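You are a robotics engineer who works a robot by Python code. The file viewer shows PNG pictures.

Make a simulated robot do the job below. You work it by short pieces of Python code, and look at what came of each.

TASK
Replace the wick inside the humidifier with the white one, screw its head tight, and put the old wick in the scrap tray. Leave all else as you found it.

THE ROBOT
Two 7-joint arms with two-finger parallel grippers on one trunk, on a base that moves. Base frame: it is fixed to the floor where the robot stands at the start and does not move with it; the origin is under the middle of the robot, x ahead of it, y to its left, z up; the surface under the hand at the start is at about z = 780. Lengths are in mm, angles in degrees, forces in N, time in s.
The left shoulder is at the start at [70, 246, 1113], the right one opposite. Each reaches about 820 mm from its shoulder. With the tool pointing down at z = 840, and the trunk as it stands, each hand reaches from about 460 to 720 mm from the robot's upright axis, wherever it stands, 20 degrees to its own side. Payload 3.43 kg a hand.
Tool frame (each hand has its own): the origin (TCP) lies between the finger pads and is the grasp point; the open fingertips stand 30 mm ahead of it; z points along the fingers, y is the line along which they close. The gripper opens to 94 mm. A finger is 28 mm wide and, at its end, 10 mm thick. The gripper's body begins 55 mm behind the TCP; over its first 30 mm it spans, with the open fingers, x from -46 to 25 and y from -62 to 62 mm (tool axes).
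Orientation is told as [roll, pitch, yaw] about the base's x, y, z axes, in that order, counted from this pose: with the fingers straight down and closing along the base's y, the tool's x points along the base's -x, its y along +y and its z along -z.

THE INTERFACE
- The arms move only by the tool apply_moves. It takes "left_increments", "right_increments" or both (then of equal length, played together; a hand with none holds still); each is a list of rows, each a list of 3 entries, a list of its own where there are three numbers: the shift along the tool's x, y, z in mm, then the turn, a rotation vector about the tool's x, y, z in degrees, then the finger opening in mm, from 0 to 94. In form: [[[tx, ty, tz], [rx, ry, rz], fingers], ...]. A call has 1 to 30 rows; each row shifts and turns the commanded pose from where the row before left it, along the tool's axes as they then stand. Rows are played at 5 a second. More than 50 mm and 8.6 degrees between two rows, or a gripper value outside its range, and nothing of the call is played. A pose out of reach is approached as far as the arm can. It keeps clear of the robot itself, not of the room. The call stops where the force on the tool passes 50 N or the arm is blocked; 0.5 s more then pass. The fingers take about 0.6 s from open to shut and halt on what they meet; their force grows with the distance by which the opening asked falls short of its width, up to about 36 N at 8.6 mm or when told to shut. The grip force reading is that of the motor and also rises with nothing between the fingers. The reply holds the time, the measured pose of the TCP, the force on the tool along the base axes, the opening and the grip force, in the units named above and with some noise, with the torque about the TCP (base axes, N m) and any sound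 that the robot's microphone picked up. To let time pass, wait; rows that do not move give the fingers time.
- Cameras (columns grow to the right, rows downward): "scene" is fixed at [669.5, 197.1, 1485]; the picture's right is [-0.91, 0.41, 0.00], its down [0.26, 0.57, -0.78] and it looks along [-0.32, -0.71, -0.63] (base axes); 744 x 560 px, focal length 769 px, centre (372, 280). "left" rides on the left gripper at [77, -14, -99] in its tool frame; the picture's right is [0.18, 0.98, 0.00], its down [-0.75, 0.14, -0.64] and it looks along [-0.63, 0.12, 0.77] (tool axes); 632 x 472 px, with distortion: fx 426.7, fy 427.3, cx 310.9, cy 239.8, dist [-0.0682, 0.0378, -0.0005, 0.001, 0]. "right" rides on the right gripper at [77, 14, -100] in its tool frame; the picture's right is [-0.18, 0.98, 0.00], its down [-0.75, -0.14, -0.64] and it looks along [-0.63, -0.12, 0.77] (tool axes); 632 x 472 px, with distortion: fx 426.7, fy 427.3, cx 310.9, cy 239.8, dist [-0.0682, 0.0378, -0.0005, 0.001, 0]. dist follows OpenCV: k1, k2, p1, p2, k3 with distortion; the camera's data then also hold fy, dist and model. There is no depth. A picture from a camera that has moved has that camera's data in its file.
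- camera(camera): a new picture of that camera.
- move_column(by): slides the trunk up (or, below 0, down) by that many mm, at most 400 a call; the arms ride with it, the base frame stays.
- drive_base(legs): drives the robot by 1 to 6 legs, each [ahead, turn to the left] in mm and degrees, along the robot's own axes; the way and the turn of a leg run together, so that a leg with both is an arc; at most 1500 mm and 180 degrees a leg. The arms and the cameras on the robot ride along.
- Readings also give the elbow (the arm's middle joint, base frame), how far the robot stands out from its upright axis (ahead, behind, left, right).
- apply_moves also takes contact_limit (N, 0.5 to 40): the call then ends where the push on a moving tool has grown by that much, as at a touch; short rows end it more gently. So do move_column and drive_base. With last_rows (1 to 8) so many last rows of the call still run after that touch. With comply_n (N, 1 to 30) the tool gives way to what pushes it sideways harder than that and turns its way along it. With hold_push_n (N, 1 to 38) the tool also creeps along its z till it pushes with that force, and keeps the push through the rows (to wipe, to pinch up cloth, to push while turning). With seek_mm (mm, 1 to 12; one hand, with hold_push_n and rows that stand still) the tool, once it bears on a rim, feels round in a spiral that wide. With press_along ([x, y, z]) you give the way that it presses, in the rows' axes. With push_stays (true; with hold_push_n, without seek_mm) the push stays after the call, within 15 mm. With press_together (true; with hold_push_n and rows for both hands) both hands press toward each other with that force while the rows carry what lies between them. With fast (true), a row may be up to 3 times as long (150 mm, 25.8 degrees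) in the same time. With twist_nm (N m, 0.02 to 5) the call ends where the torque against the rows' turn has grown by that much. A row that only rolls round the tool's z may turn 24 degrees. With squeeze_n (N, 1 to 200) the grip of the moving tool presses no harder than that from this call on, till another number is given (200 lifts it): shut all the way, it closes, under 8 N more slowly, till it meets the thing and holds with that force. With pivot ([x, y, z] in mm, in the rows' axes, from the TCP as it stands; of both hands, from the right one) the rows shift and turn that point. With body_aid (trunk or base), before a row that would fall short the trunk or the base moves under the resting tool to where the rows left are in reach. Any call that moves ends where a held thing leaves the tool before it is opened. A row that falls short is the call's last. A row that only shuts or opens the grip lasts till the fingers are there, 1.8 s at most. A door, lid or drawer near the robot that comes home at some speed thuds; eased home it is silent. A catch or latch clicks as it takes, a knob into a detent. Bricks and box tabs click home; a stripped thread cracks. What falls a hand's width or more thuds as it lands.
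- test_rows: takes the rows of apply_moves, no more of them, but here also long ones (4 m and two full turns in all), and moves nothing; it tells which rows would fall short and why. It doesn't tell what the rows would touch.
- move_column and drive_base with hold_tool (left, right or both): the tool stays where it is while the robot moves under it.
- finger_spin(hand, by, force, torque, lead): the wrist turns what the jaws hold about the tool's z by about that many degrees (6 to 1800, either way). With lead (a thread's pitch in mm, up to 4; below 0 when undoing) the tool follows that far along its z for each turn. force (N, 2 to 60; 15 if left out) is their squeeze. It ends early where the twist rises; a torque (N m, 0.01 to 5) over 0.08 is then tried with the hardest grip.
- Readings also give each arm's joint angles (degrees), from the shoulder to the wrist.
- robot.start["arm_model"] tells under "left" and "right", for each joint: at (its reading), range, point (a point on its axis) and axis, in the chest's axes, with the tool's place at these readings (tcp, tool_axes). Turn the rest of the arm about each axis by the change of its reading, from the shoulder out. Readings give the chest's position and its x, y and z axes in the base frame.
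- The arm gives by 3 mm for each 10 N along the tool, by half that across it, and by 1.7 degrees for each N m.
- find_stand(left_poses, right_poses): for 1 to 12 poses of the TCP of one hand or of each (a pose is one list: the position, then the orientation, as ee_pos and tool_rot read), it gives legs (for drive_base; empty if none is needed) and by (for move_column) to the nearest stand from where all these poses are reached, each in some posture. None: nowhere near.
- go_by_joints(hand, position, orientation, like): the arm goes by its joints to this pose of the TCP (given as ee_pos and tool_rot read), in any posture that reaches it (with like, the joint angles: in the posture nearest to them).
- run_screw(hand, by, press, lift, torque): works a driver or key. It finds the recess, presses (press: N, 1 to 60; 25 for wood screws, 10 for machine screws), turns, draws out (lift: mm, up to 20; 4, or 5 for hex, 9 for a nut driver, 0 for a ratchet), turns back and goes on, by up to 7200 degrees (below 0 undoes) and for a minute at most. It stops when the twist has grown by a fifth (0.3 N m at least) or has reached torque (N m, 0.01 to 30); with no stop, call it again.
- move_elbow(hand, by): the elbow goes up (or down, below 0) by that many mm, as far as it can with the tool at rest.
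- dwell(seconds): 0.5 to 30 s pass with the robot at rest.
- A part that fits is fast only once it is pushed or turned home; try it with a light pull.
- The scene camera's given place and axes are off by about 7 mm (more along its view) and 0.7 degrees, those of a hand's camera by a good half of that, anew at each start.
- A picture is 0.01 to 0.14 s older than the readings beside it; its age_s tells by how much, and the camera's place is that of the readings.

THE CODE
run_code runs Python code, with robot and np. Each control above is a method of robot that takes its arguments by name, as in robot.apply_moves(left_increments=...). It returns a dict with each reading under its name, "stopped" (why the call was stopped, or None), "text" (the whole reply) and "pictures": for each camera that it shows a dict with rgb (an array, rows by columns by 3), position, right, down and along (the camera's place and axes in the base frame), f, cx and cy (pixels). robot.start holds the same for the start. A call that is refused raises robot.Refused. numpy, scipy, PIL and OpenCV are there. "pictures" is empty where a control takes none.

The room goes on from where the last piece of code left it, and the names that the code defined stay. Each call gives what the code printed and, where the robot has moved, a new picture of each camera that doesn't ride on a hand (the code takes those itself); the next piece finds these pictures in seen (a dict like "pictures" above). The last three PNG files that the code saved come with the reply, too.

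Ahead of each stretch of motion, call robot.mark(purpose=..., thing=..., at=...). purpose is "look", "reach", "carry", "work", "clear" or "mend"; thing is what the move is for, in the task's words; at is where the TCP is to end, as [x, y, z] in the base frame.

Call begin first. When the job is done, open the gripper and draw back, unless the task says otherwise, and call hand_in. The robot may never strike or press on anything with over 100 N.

Request:
begin()

```text
The code runs in /workdir/runs/start0.
time_s: 0.0
left_ee_pos: [420.4, -53.2, 1026.0]
left_tool_rot: [0.0, 0.0, 0.1]
left_force: [0.1, -0.3, 0.7]
left_torque: [-0.01, 0.02, 0.02]
left_grip_width: 94.0
left_gripper_force: 0.2
left_joint angles: [124.0, 8.6, 72.4, 93.4, 95.5, 93.6, -132.1]
left_elbow: [313.8, 260.4, 1267.5]
right_ee_pos: [350.4, -471.2, 1116.6]
right_tool_rot: [0.0, 0.0, 0.0]
right_force: [0.3, 0.3, -0.4]
right_torque: [-0.02, 0.02, 0.0]
right_grip_width: 93.9
right_gripper_force: 0.0
right_joint angles: [169.6, -9.0, -47.3, 110.2, 38.5, -82.8, -27.8]
right_elbow: [141.9, -220.3, 1391.6]
trunk travel left (down, up): [-693.0, 147.0]
robot x, y, heading: [-2.0, -2.2, 0.1]
stands out: [481.0, 272.0, 325.0, 533.0]
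chest position: [0.9, -0.1, 1112.1]
chest axes: [[1.0, 0.0, -0.0001], [0.0, 1.0, 0.0001], [0.0001, -0.0001, 1.0]]
at 0 s; pictures: scene
```

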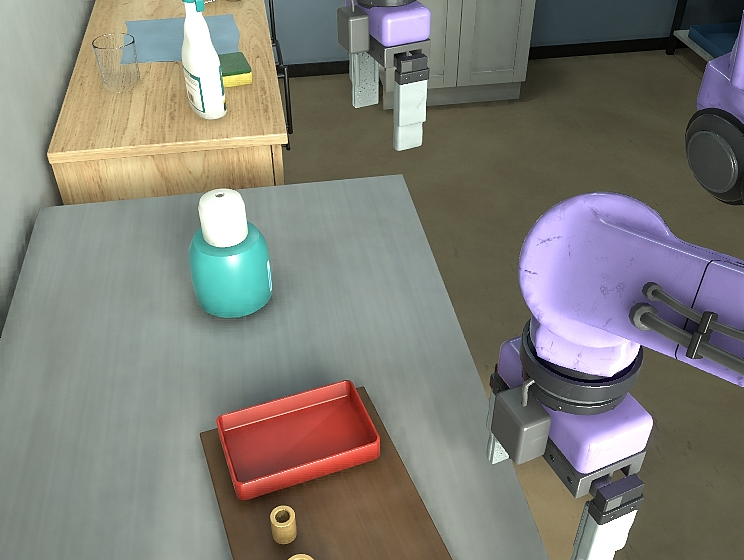

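```python
from PIL import Image
import cv2
print(robot.start.keys())
print(robot.start['arm_model'])
P={}
for c in ['scene','left','right']:
    r=robot.camera(camera=c)
    p=r['pictures'][c]; P[c]=p
    print({k:v for k,v in p.items() if k!='rgb'})
    Image.fromarray(p['rgb']).resize((p['rgb'].shape[1]*2,p['rgb'].shape[0]*2),Image.LANCZOS).save(c+'.png')
print(r['text'])
```

```text
dict_keys(['stopped', 'text', 'time_s', 'left_ee_pos', 'left_tool_rot', 'left_force', 'left_torque', 'left_grip_width', 'left_gripper_force', 'left_joint angles', 'left_elbow', 'right_ee_pos', 'right_tool_rot', 'right_force', 'right_torque', 'right_grip_width', 'right_gripper_force', 'right_joint angles', 'right_elbow', 'trunk travel left (down, up)', 'robot x, y, heading', 'stands out', 'chest position', 'chest axes', 'pictures', 'arm_model'])
{'left': {'at': [124.01, 8.64, 72.39, 93.37, 95.53, 93.59, -132.11], 'range': [[-66.0, 170.0], [-23.0, 147.0], [-147.0, 147.0], [2.0, 144.0], [-164.0, 164.0], [-164.0, 164.0], [-172.0, 172.0]], 'point': [[69.9, 177.2, 0.1], [69.9, 246.4, 0.0], [141.0, 259.5, 48.1], [315.7, 262.0, 155.1], [366.0, 163.2, 149.5], [420.5, -52.8, 103.4], [420.5, -52.8, 48.4]], 'axis': [[0.0, -1.0, 0.0001], [-0.5595, 0.0001, 0.8288], [-0.8194, -0.1503, -0.5531], [0.4956, 0.2989, -0.8155], [-0.2393, 0.9496, 0.2027], [0.6413, 0.5815, 0.5006], [-0.001, 0.0003, 1.0]], 'slides': [False, False, False, False, False, False, False], 'tcp': [420.6, -52.9, -86.6], 'tool_axes': [[-1.0, -0.001, -0.001], [-0.001, 1.0, -0.0003], [0.001, -0.0003, -1.0]]}, 'right': {'at': [169.6, -9.02, -47.27, 110.16, 38.47, -82.79, -27.77], 'range': [[-66.0, 170.0], [-23.0, 147.0], [-147.0, 147.0], [2.0, 144.0], [-164.0, 164.0], [-164.0, 164.0], [-172.0, 172.0]], 'point': [[69.9, -176.9, 0.1], [69.9, -246.1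, 0.1], [85.3, -232.5, 84.5], [141.9, -222.2, 281.1], [216.4, -303.9, 271.3], [349.4, -471.1, 193.2], [349.5, -471.1, 138.2]], 'axis': [[0.0, -1.0, 0.0001], [0.9836, 0.0, -0.1804], [0.1782, 0.1569, 0.9714], [0.7033, 0.6701, -0.2373], [0.5846, -0.7351, -0.3433], [-0.4023, -0.7666, -0.5004], [0.0012, -0.0003, -1.0]], 'slides': [False, False, False, False, False, False, False], 'tcp': [349.6, -471.2, 3.2], 'tool_axes': [[-1.0, -0.0007, -0.0012], [-0.0007, 1.0, -0.0003], [0.0012, -0.0003, -1.0]]}}
{'position': array([ 669.5,  197.1, 1485. ]), 'right': array([-0.9098,  0.4149,  0.    ]), 'down': array([ 0.2599,  0.5698, -0.7796]), 'along': array([-0.3235, -0.7093, -0.6263]), 'f': 769.3, 'cx': 372.0, 'cy': 280.0, 'age_s': 0.113}
{'position': array([ 343. ,  -66.7, 1125.1]), 'right': array([-1.850e-01,  9.827e-01, -9.000e-04]), 'down': array([0.7533, 0.1423, 0.6421]), 'along': array([ 0.6311,  0.1181, -0.7666]), 'f': 426.7, 'cx': 310.9, 'cy': 239.8, 'fy': 427.3, 'dist': array([-0.0682,  0.0378, -0.0005,  0.001 ,  0.    ]), 'model': 'radial', 'age_s': 0.108}
{'position': array([ 273.7, -456.8, 1214.9]), 'right': array([0.1832, 0.983 , 0.0015]), 'down': array([ 0.7532, -0.1413,  0.6424]), 'along': array([ 0.6318, -0.1167, -0.7663]), 'f': 426.7, 'cx': 310.9, 'cy': 239.8, 'fy': 427.3, 'dist': array([-0.0682,  0.0378, -0.0005,  0.001 ,  0.    ]), 'model': 'radial', 'age_s': 0.121}
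taken
at 0 s; pictures: scene.png, left.png, right.png
```

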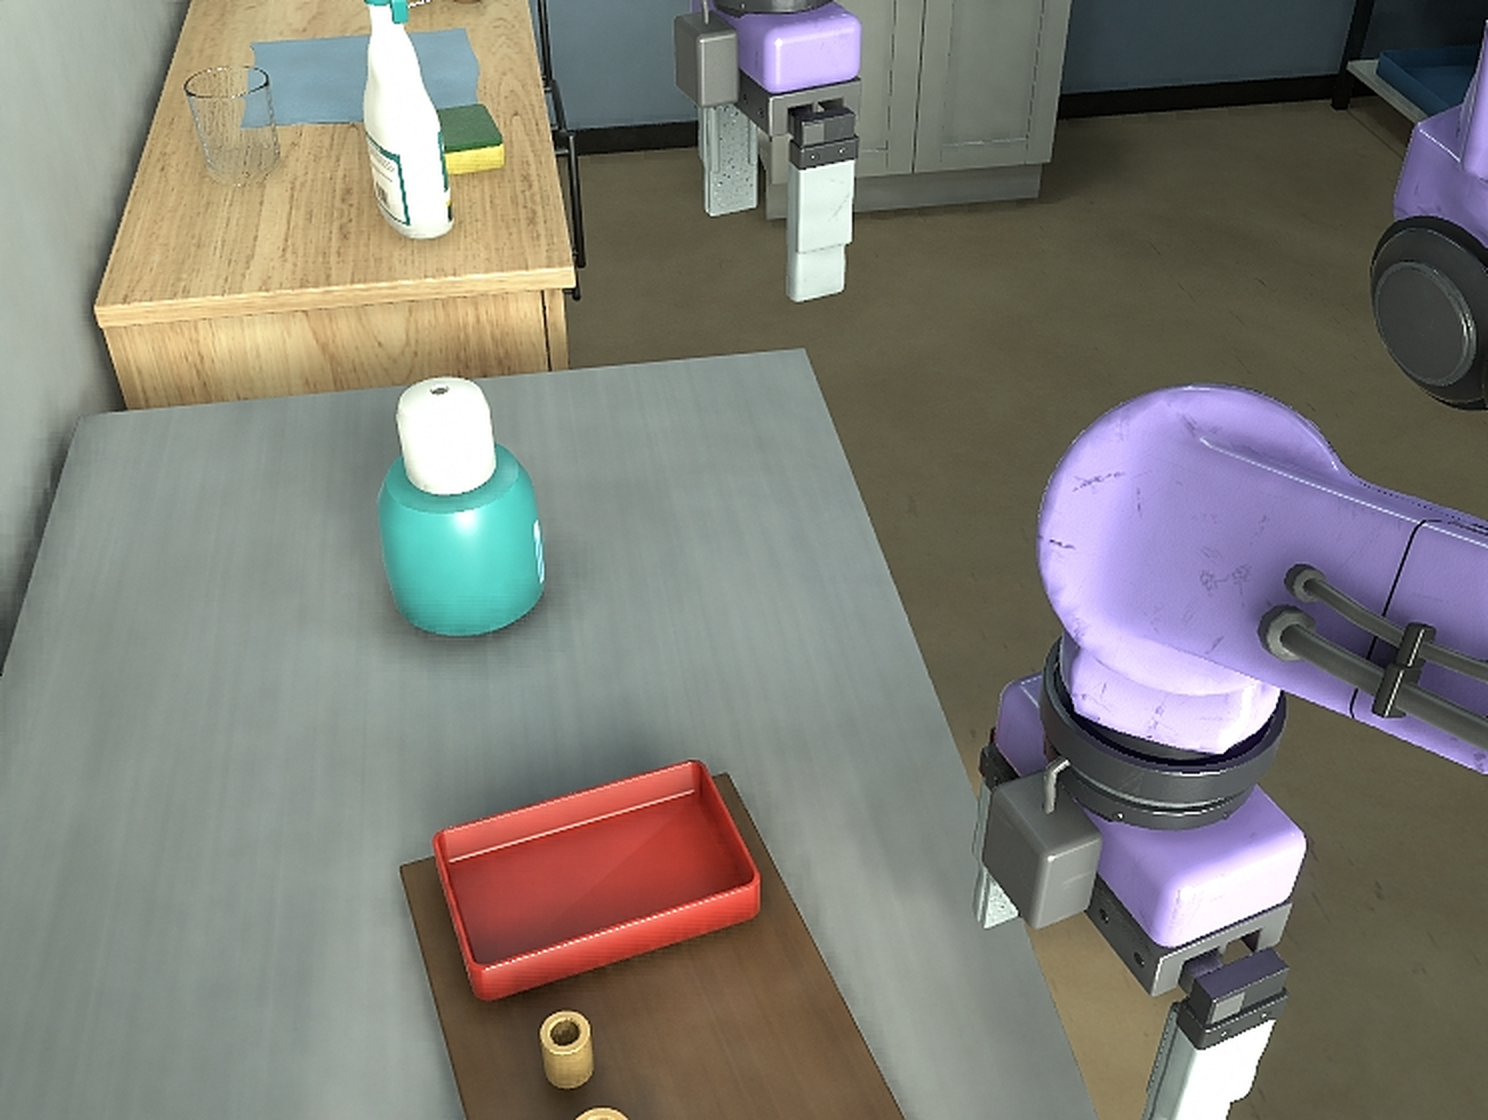

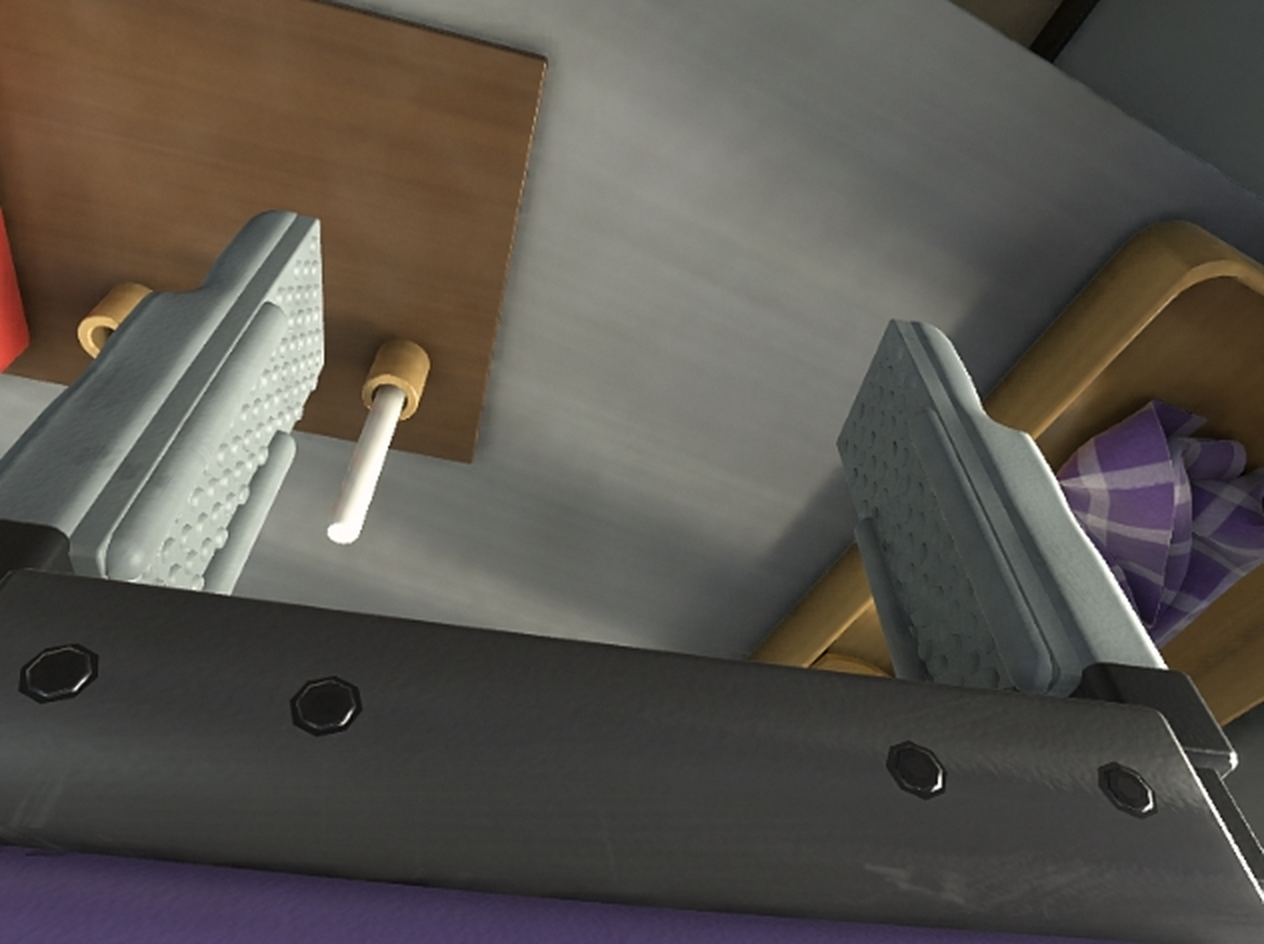

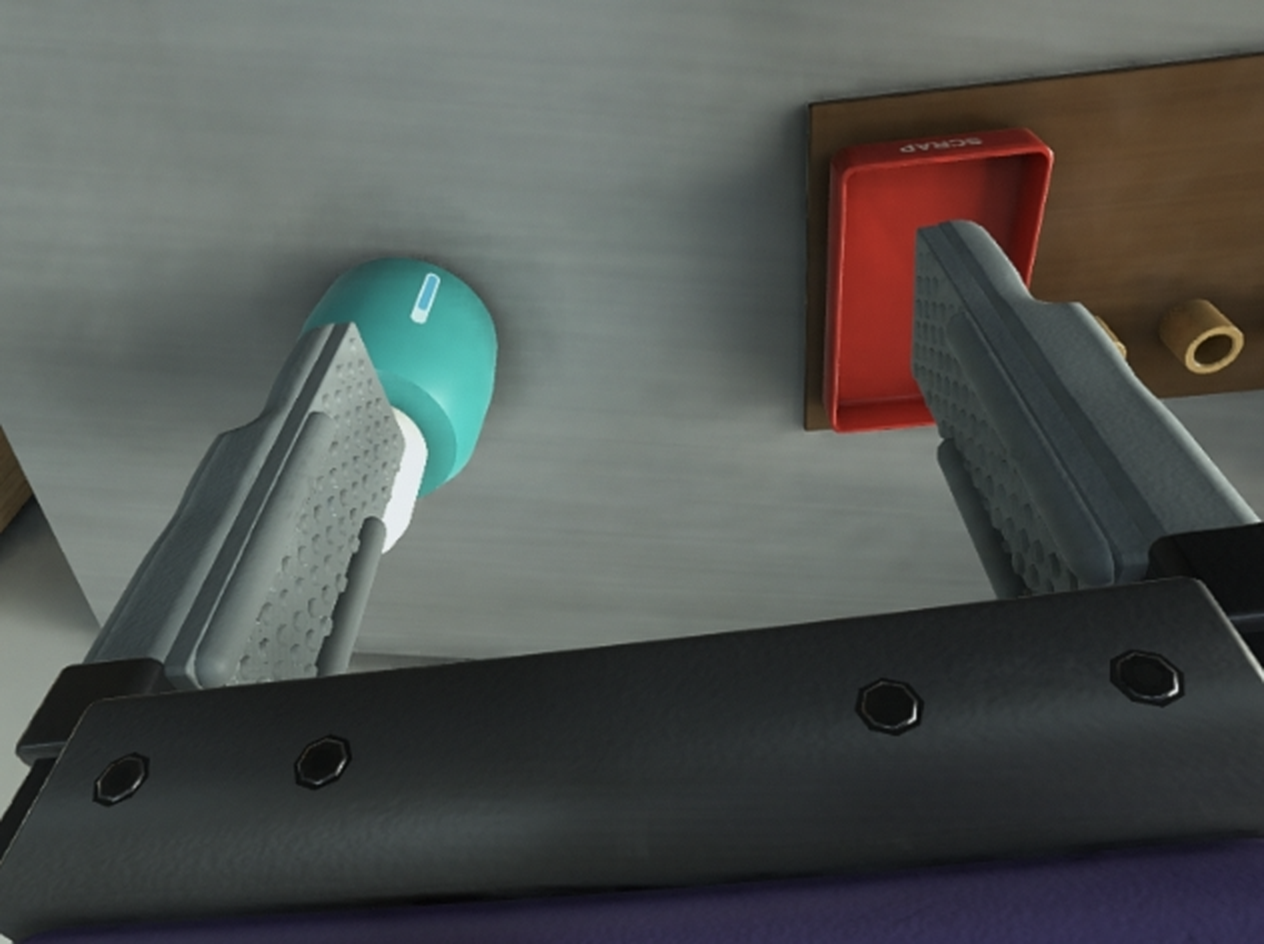

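```python
from scipy.spatial.transform import Rotation as Rot
np.set_printoptions(precision=1,suppress=True,linewidth=150)
def ray(p,u,v):
    if 'dist' in p:
        K=np.array([[p['f'],0,p['cx']],[0,p['fy'],p['cy']],[0,0,1]])
        x,y=cv2.undistortPoints(np.array([[[u,v]]],float),K,np.array(p['dist']))[0,0]
    else:
        x=(u-p['cx'])/p['f']; y=(v-p['cy'])/p['f']
    d=x*np.array(p['right'])+y*np.array(p['down'])+np.array(p['along'])
    return np.array(p['position'],float),d/np.linalg.norm(d)
def onz(p,u,v,z):
    o,d=ray(p,u,v); return o+d*(z-o[2])/d[2]
def proj(p,X):
    X=np.atleast_2d(np.array(X,float))-p['position']
    c=np.stack([X@p['right'],X@p['down'],X@p['along']],1)
    if 'dist' in p:
        K=np.array([[p['f'],0,p['cx']],[0,p['fy'],p['cy']],[0,0,1]])
        return cv2.projectPoints(c,np.zeros(3),np.zeros(3),K,np.array(p['dist']))[0][:,0]
    return np.stack([c[:,0]/c[:,2]*p['f']+p['cx'],c[:,1]/c[:,2]*p['f']+p['cy']],1)
def tri(*obs):
    A=np.zeros((3,3));b=np.zeros(3);rs=[]
    for p,u,v in obs:
        o,d=ray(p,u,v);M=np.eye(3)-np.outer(d,d);A+=M;b+=M@o;rs.append((o,M))
    X=np.linalg.solve(A,b)
    return X,[round(float(np.linalg.norm(M@(X-o))),1) for o,M in rs]
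def crop(p,box,name,s=5):
    im=Image.fromarray(p['rgb']).crop(box); im=im.resize((im.width*s,im.height*s),Image.BICUBIC); im.save(name); return im
S,L,R=P['scene'],P['left'],P['right']
print('board corner near',tri((S,364,386.5),(R,404.5,51.5)))
print('board corner far',tri((S,200.5,433),(R,403,215)))
print('tray',tri((S,349,380),(R,421,85)))
for z in (780,785,790):
    print(z,'board L',onz(L,273.5,29,z),onz(L,236,231,z),'wick holder base',onz(L,201,182,z))
    print(' table',onz(S,403,175,z),onz(S,40,208,z),onz(S,547,560,z),onz(S,0,340,z))
crop(S,(170,170,300,335),'a.png',6)
crop(S,(240,490,340,560),'b.png',8)
crop(R,(130,110,270,300),'c.png',5)
```

```text
board corner near (array([ 408.3, -393.2,  800.1]), [2.5, 2.5])
board corner far (array([ 605.6, -405. ,  796.3]), [4.8, 4.8])
tray (array([ 431.2, -384.4,  829.5]), [2.5, 2.5])
780 board L [428.8 -79.6 780. ] [629.9 -92.3 780. ] wick holder base [ 576.1 -129.7  780. ]
 table [ 133.  -847.5  780. ] [  726.6 -1002.7   780. ] [ 331.8 -118.6  780. ] [ 809.8 -690.9  780. ]
785 board L [427.6 -79.5 785. ] [625.7 -91.9 785. ] wick holder base [ 572.7 -128.8  785. ]
 table [ 136.8 -840.1  785. ] [ 726.2 -994.2  785. ] [ 334.2 -116.4  785. ] [ 808.8 -684.6  785. ]
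790 board L [426.3 -79.3 790. ] [621.6 -91.5 790. ] wick holder base [ 569.3 -127.9  790. ]
 table [ 140.6 -832.7  790. ] [ 725.8 -985.7  790. ] [ 336.6 -114.1  790. ] [ 807.8 -678.3  790. ]
at 0 s; pictures: a.png, b.png, c.png
```

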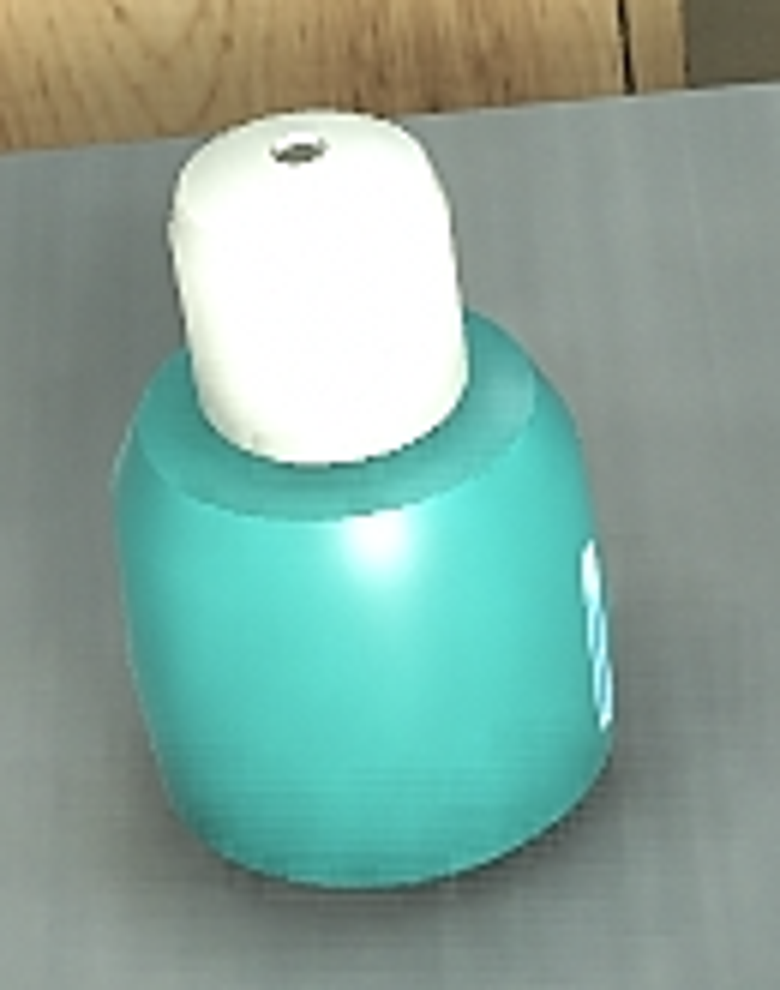

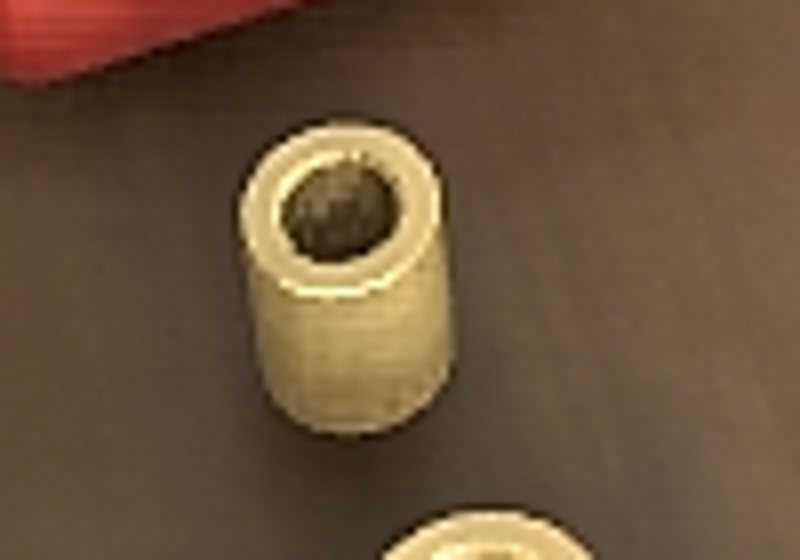

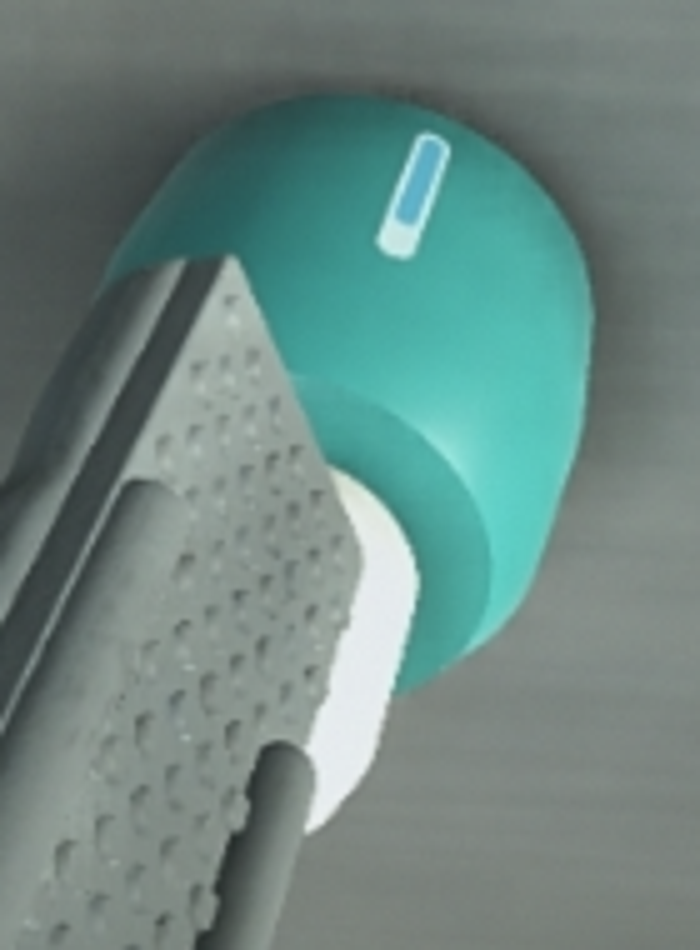

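```python
print('gauge top',tri((S,170+590/6,170+541/6),(R,130+395/5,110+258/5)))
print('gauge bot',tri((S,170+606/6,170+725/6),(R,130+433/5,110+131/5)))
# holder2 top
print('holder2',tri((R,607,174.5),(L,51,168)))
print('holder2 + S',tri((R,607,174.5),(L,51,168),(S,301,567)))
for z in (900,920,940,960):
    X=onz(S,170+298/6,170+148/6,z); print(z,X,(X-S['position'])@S['along']/S['f'], proj(R,X))
for z in (870,880,890,900):
    X=onz(S,170+337/6,170+410/6,z); print('shoulder',z,X,(X-S['position'])@S['along']/S['f']*400/6, proj(R,X))
for z in (780,790):
    X=onz(S,170+395/6,170+770/6,z); print('foot',z,X,proj(R,X))
crop(L,(130,140,250,290),'a.png',6)
crop(R,(520,120,632,210),'b.png',8)
crop(L,(0,110,110,210),'c.png',8)
```

```text
gauge top (array([ 455.4, -589.8,  867.5]), [6.0, 6.0])
gauge bot (array([ 455.5, -591.8,  814. ]), [5.9, 5.9])
holder2 (array([ 525.6, -218.3,  871.2]), [3.1, 3.1])
holder2 + S (array([ 552.9, -206. ,  837. ]), [10.7, 30.6, 25.9])
900 [ 482.9 -729.1  900. ] 1.4086669791951039 [[ 73.7 233.3]]
920 [ 489.3 -697.4  920. ] 1.3605074243508266 [[ 98.6 247.2]]
940 [ 495.7 -665.8  940. ] 1.3123478695065494 [[125.6 262.4]]
960 [ 502.1 -634.1  960. ] 1.2641883146622725 [[155.2 278.9]]
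shoulder 870 [ 495.6 -665.1  870. ] 91.24738961580151 [[148.9 215.1]]
shoulder 880 [ 498.5 -651.   880. ] 89.76369222367468 [[160.1 221.3]]
shoulder 890 [ 501.3 -637.   890. ] 88.2799948315478 [[171.8 227.7]]
shoulder 900 [ 504.1 -623.   900. ] 86.79629743942094 [[184.  234.3]]
foot 780 [ 498.7 -643.8  780. ] [[189.  168.5]]
foot 790 [ 501.1 -631.8  790. ] [[197.5 173.1]]
at 0 s; pictures: a.png, b.png, c.png
```

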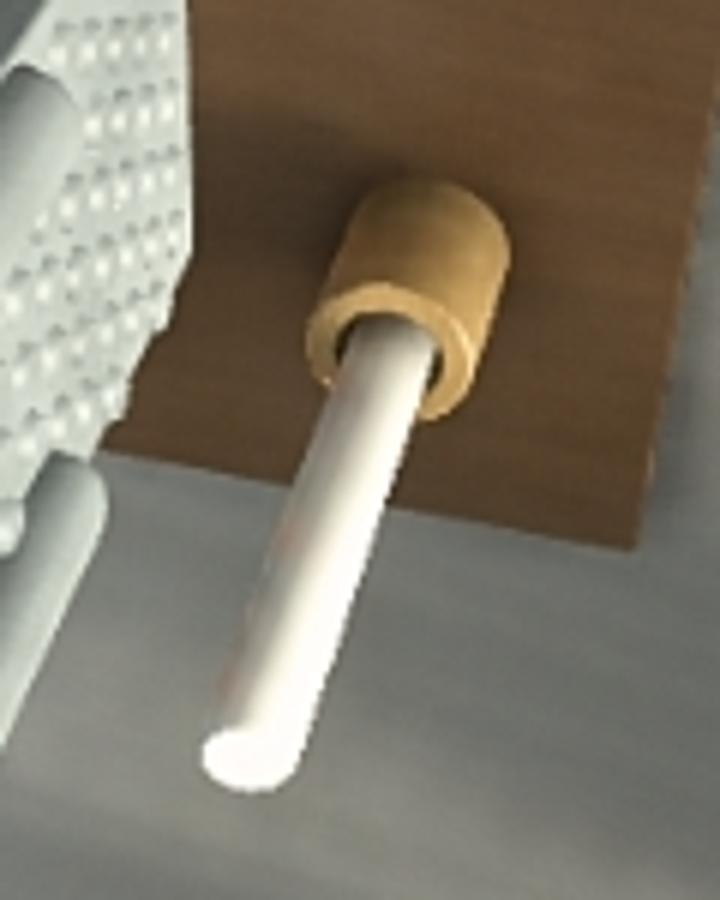

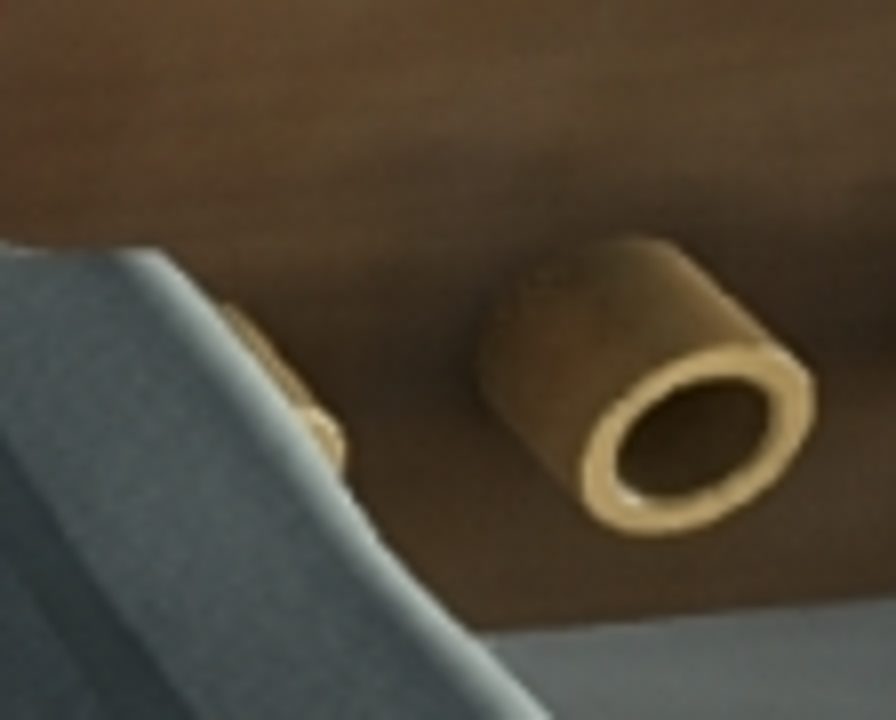

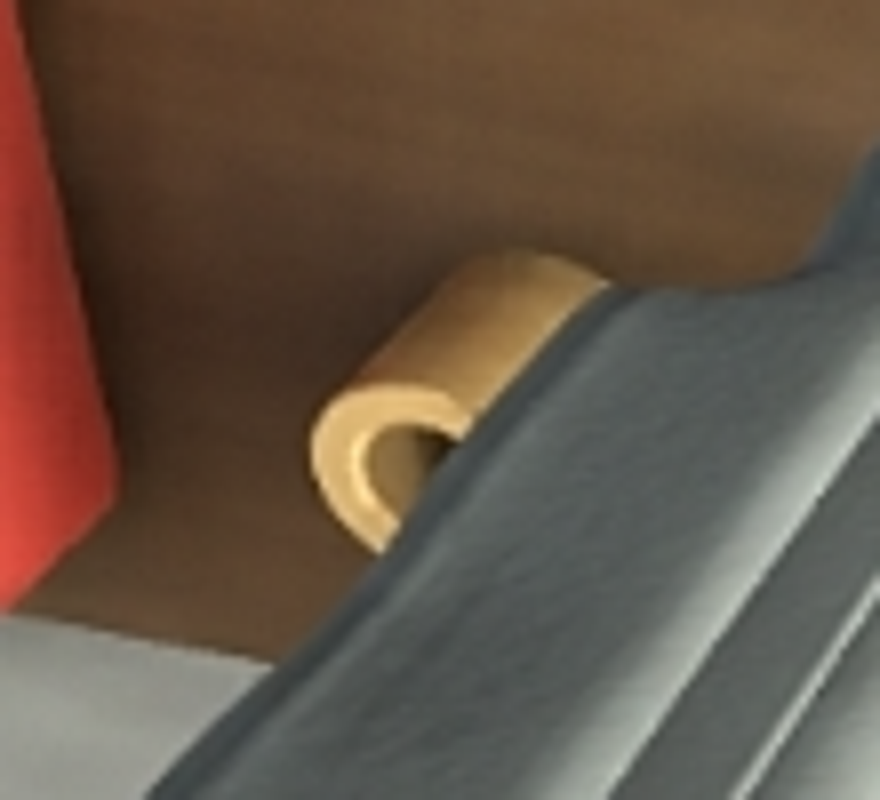

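```python
R0=np.diag([-1.,1,-1])
def rotm(rpy): return Rot.from_euler('xyz',rpy,degrees=True).as_matrix()@R0
def rpy(M): return Rot.from_matrix(M@R0).as_euler('xyz',degrees=True)
state=dict(robot.start)
def upd(r):
    for k,v in r.items():
        if k!='pictures': state[k]=v
    return r
def pose(h): return np.array(state[h+'_ee_pos'],float),rotm(state[h+'_tool_rot'])
def rows_from(poses,p,M):
    rows=[]
    for q,N,g in poses:
        rows.append([(M.T@(q-p)).tolist(),Rot.from_matrix(M.T@N).as_rotvec(degrees=True).tolist(),float(g)])
        p,M=q,N
    return rows
def line(h,q,ori,g,step=35,astep=7,g0=None,start=None,ease=True):
    p,M=pose(h) if start is None else start
    q=np.array(q,float);N=rotm(ori)
    rv=Rot.from_matrix(M.T@N).as_rotvec()
    k=1.4 if ease else 1
    n=int(max(1,np.ceil(k*np.linalg.norm(q-p)/step),np.ceil(k*np.degrees(np.linalg.norm(rv))/astep)))
    out=[]
    for i in range(1,n+1):
        t=i/n
        if ease: t=0.2*t+0.8*t*t*(3-2*t)
        out.append((p+(q-p)*t,M@Rot.from_rotvec(rv*t).as_matrix(),g if g0 is None else g0+(g-g0)*t))
    return out
def show(r,h='right'):
    print('t',r['time_s'],'stopped:',r['stopped'])
    print('\n'.join(l for l in r['text'].split('\n') if not l.startswith(('left_' if h=='right' else 'right_','time_s','chest','stands','trunk','robot x'))))
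def play(h,poses,start=None,**kw):
    p,M=pose(h) if start is None else start
    r=upd(robot.apply_moves(**{h+'_increments':rows_from(poses,p,M)},**kw)); show(r,h); return r
def test(h,poses):
    p,M=pose(h); r=robot.test_rows(**{h+'_increments':rows_from(poses,p,M)}); print(r['text'])
def snap(c,name=None,s=2):
    p=robot.camera(camera=c)['pictures'][c]
    if c!='scene': p['tool']=pose(c)
    if name: Image.fromarray(p['rgb']).resize((p['rgb'].shape[1]*s,p['rgb'].shape[0]*s),Image.LANCZOS).save(name)
    return p
print('holder1',tri((L,51,168),(S,282.5,516)))
print('holder2',tri((R,607,175),(S,301,568)))
p,M=pose('right'); R['tool']=(p,M); L['tool']=pose('left')
for y in (-47,47):
    for x in (14,-14): print(x,y,proj(R,p+M@[x,y,30])*2)
print(robot.find_stand(right_poses=[[500,-630,930,0,0,0],[500,-630,1100,0,0,0],[570,-128,890,0,0,0],[510,-340,850,0,0,0]])['text'])
print(robot.find_stand(right_poses=[[500,-630,930,0,0,0],[500,-630,1100,0,0,0]],left_poses=[[500,-630,930,0,0,-45],[570,-128,890,0,0,0],[510,-340,850,0,0,0]])['text'])
test('right',line('right',[485,-615,1040],[0,0,-30],94))
```

```text
holder1 (array([ 562.6, -252.7,  814.2]), [1.5, 1.5])
holder2 (array([ 566. , -185.6,  825.3]), [1.7, 1.7])
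14 -47 [[336.2 324.9]]
-14 -47 [[392.8 451.2]]
14 47 [[894.7 228.7]]
-14 47 [[892.5 374.9]]
legs: [[0.0, -45.0], [106.1, 0.0], [0.0, 60.0]]
by: 0.0
legs: None
by: None
every row is in reach
at 0 s; pictures: scene
```

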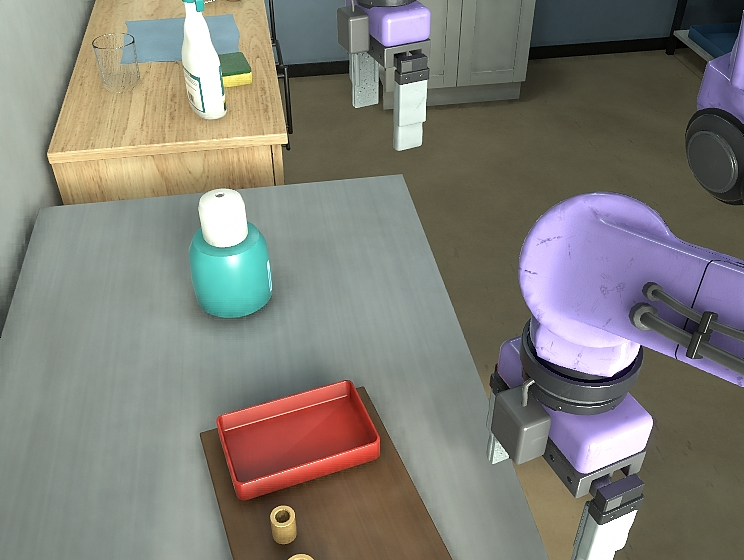

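```python
for q in [[500,-630,930,0,0,0],[500,-630,930,0,0,-30],[500,-630,1000,0,0,-30],[500,-630,1040,0,0,-30],[500,-630,1070,0,0,-30],[500,-630,1100,0,0,0],[570,-128,890,0,0,0],[570,-128,980,0,0,0],[510,-340,850,0,0,0],[420,-500,830,0,0,-30]]:
    print(q,robot.find_stand(right_poses=[q])['text'].replace('\n',' '))
ps=[(np.array(q,float),rotm([0,0,-30]),94) for q in [[485,-615,1040],[500,-630,1000],[500,-630,930],[500,-630,1040],[500,-630,1070],[500,-630,1100]]]
test('right',ps)
for yaw in (-90,-45,0):
  print(robot.find_stand(left_poses=[[500,-630,930,0,0,yaw],[570,-128,890,0,0,yaw],[510,-340,850,0,0,yaw]])['text'])
```

```text
[500, -630, 930, 0, 0, 0] legs: [[0.0, -45.0], [106.1, 0.0], [0.0, 45.0]] by: 0.0
[500, -630, 930, 0, 0, -30] legs: [[0.0, -45.0], [106.1, 0.0], [0.0, 45.0]] by: 0.0
[500, -630, 1000, 0, 0, -30] legs: [[0.0, -45.0], [106.1, 0.0], [0.0, 45.0]] by: 0.0
[500, -630, 1040, 0, 0, -30] legs: [[0.0, -45.0], [106.1, 0.0], [0.0, 45.0]] by: 0.0
[500, -630, 1070, 0, 0, -30] legs: [[0.0, -45.0], [106.1, 0.0], [0.0, 45.0]] by: 0.0
[500, -630, 1100, 0, 0, 0] legs: [[0.0, -45.0], [106.1, 0.0], [0.0, 45.0]] by: 0.0
[570, -128, 890, 0, 0, 0] legs: [[75.0, 0.0]] by: 0.0
[570, -128, 980, 0, 0, 0] legs: [[75.0, 0.0]] by: 0.0
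[510, -340, 850, 0, 0, 0] legs: [] by: 0.0
[420, -500, 830, 0, 0, -30] legs: [] by: 0.0
every row is in reach
legs: [[0.0, -90.0], [300.0, 0.0], [0.0, 30.0]]
by: 0.0
legs: [[0.0, -90.0], [300.0, 0.0], [0.0, 30.0]]
by: 0.0
legs: [[0.0, -90.0], [300.0, 0.0], [0.0, 30.0]]
by: 0.0
at 0 s; pictures: scene
```

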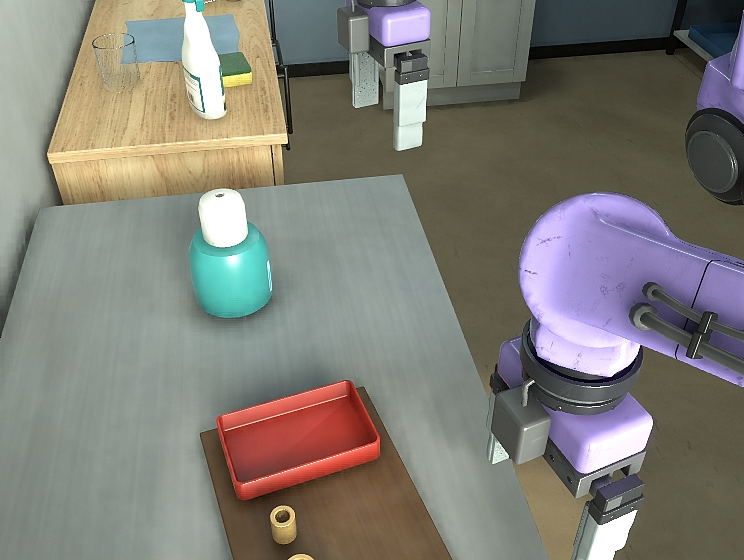

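```python
robot.mark(purpose='reach',thing="humidifier's head",at=[497,-625,945])
r=play('right',line('right',[492,-622,1035],[0,0,-25],94))
R1=snap('right','a.png'); S1=snap('scene')
```

```text
t 2.5 stopped: None
right_ee_pos: [490.7, -621.9, 1034.5]
right_tool_rot: [0.2, -0.1, -25.2]
right_force: [-0.4, -0.3, -1.0]
right_torque: [-0.01, 0.01, 0.02]
right_grip_width: 93.9
right_gripper_force: 0.0
right_joint angles: [131.8, 19.9, -48.4, 57.8, 52.2, -91.8, -0.5]
right_elbow: [280.0, -366.1, 1271.6]
right joints allow a turn about the tool's z of: [170.0, -210.0]
at 2 s; pictures: scene, a.png
```

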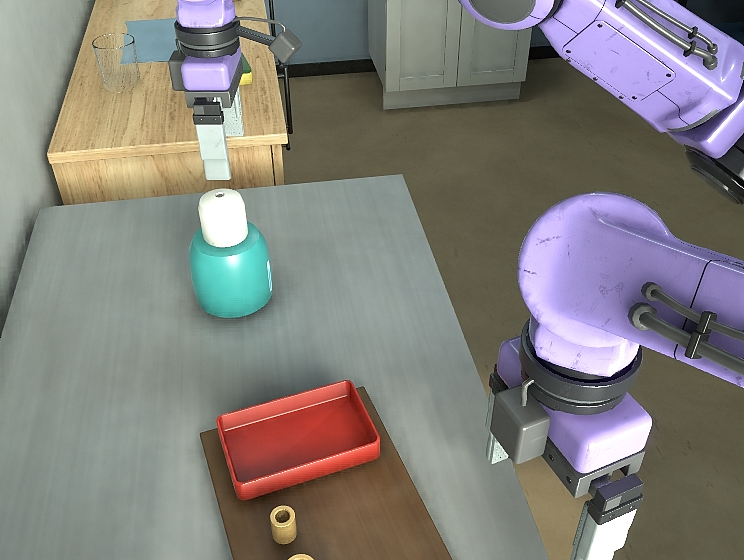

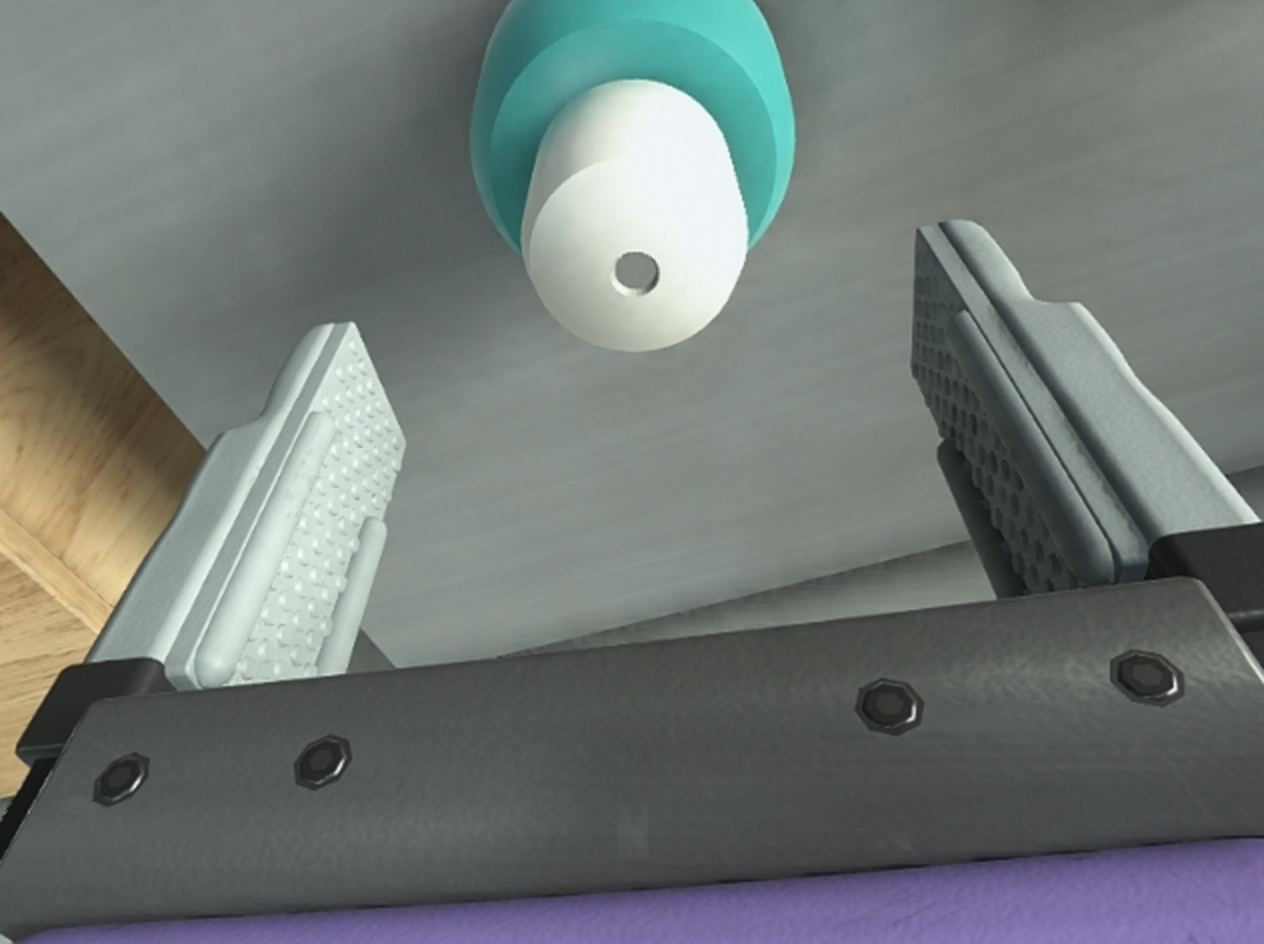

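```python
def multi(items,name):
    ims=[]
    for p,box,s in items:
        im=Image.fromarray(p['rgb']).crop(box); ims.append(im.resize((im.width*s,im.height*s),Image.BICUBIC))
    W=sum(i.width for i in ims);H=max(i.height for i in ims)
    o=Image.new('RGB',(W,H));x=0
    for i in ims:o.paste(i,(x,0));x+=i.width
    o.save(name)
multi([(R1,(140,140,220,240),8),(R1,(430,100,510,200),8)],'a.png')
multi([(S1,(185,100,265,210),8),(S,(345,60,435,170),8)],'b.png')
multi([(L,(110,95,190,195),8),(L,(400,140,480,240),8)],'c.png')
```

```text
at 2 s; pictures: a.png, b.png, c.png
```

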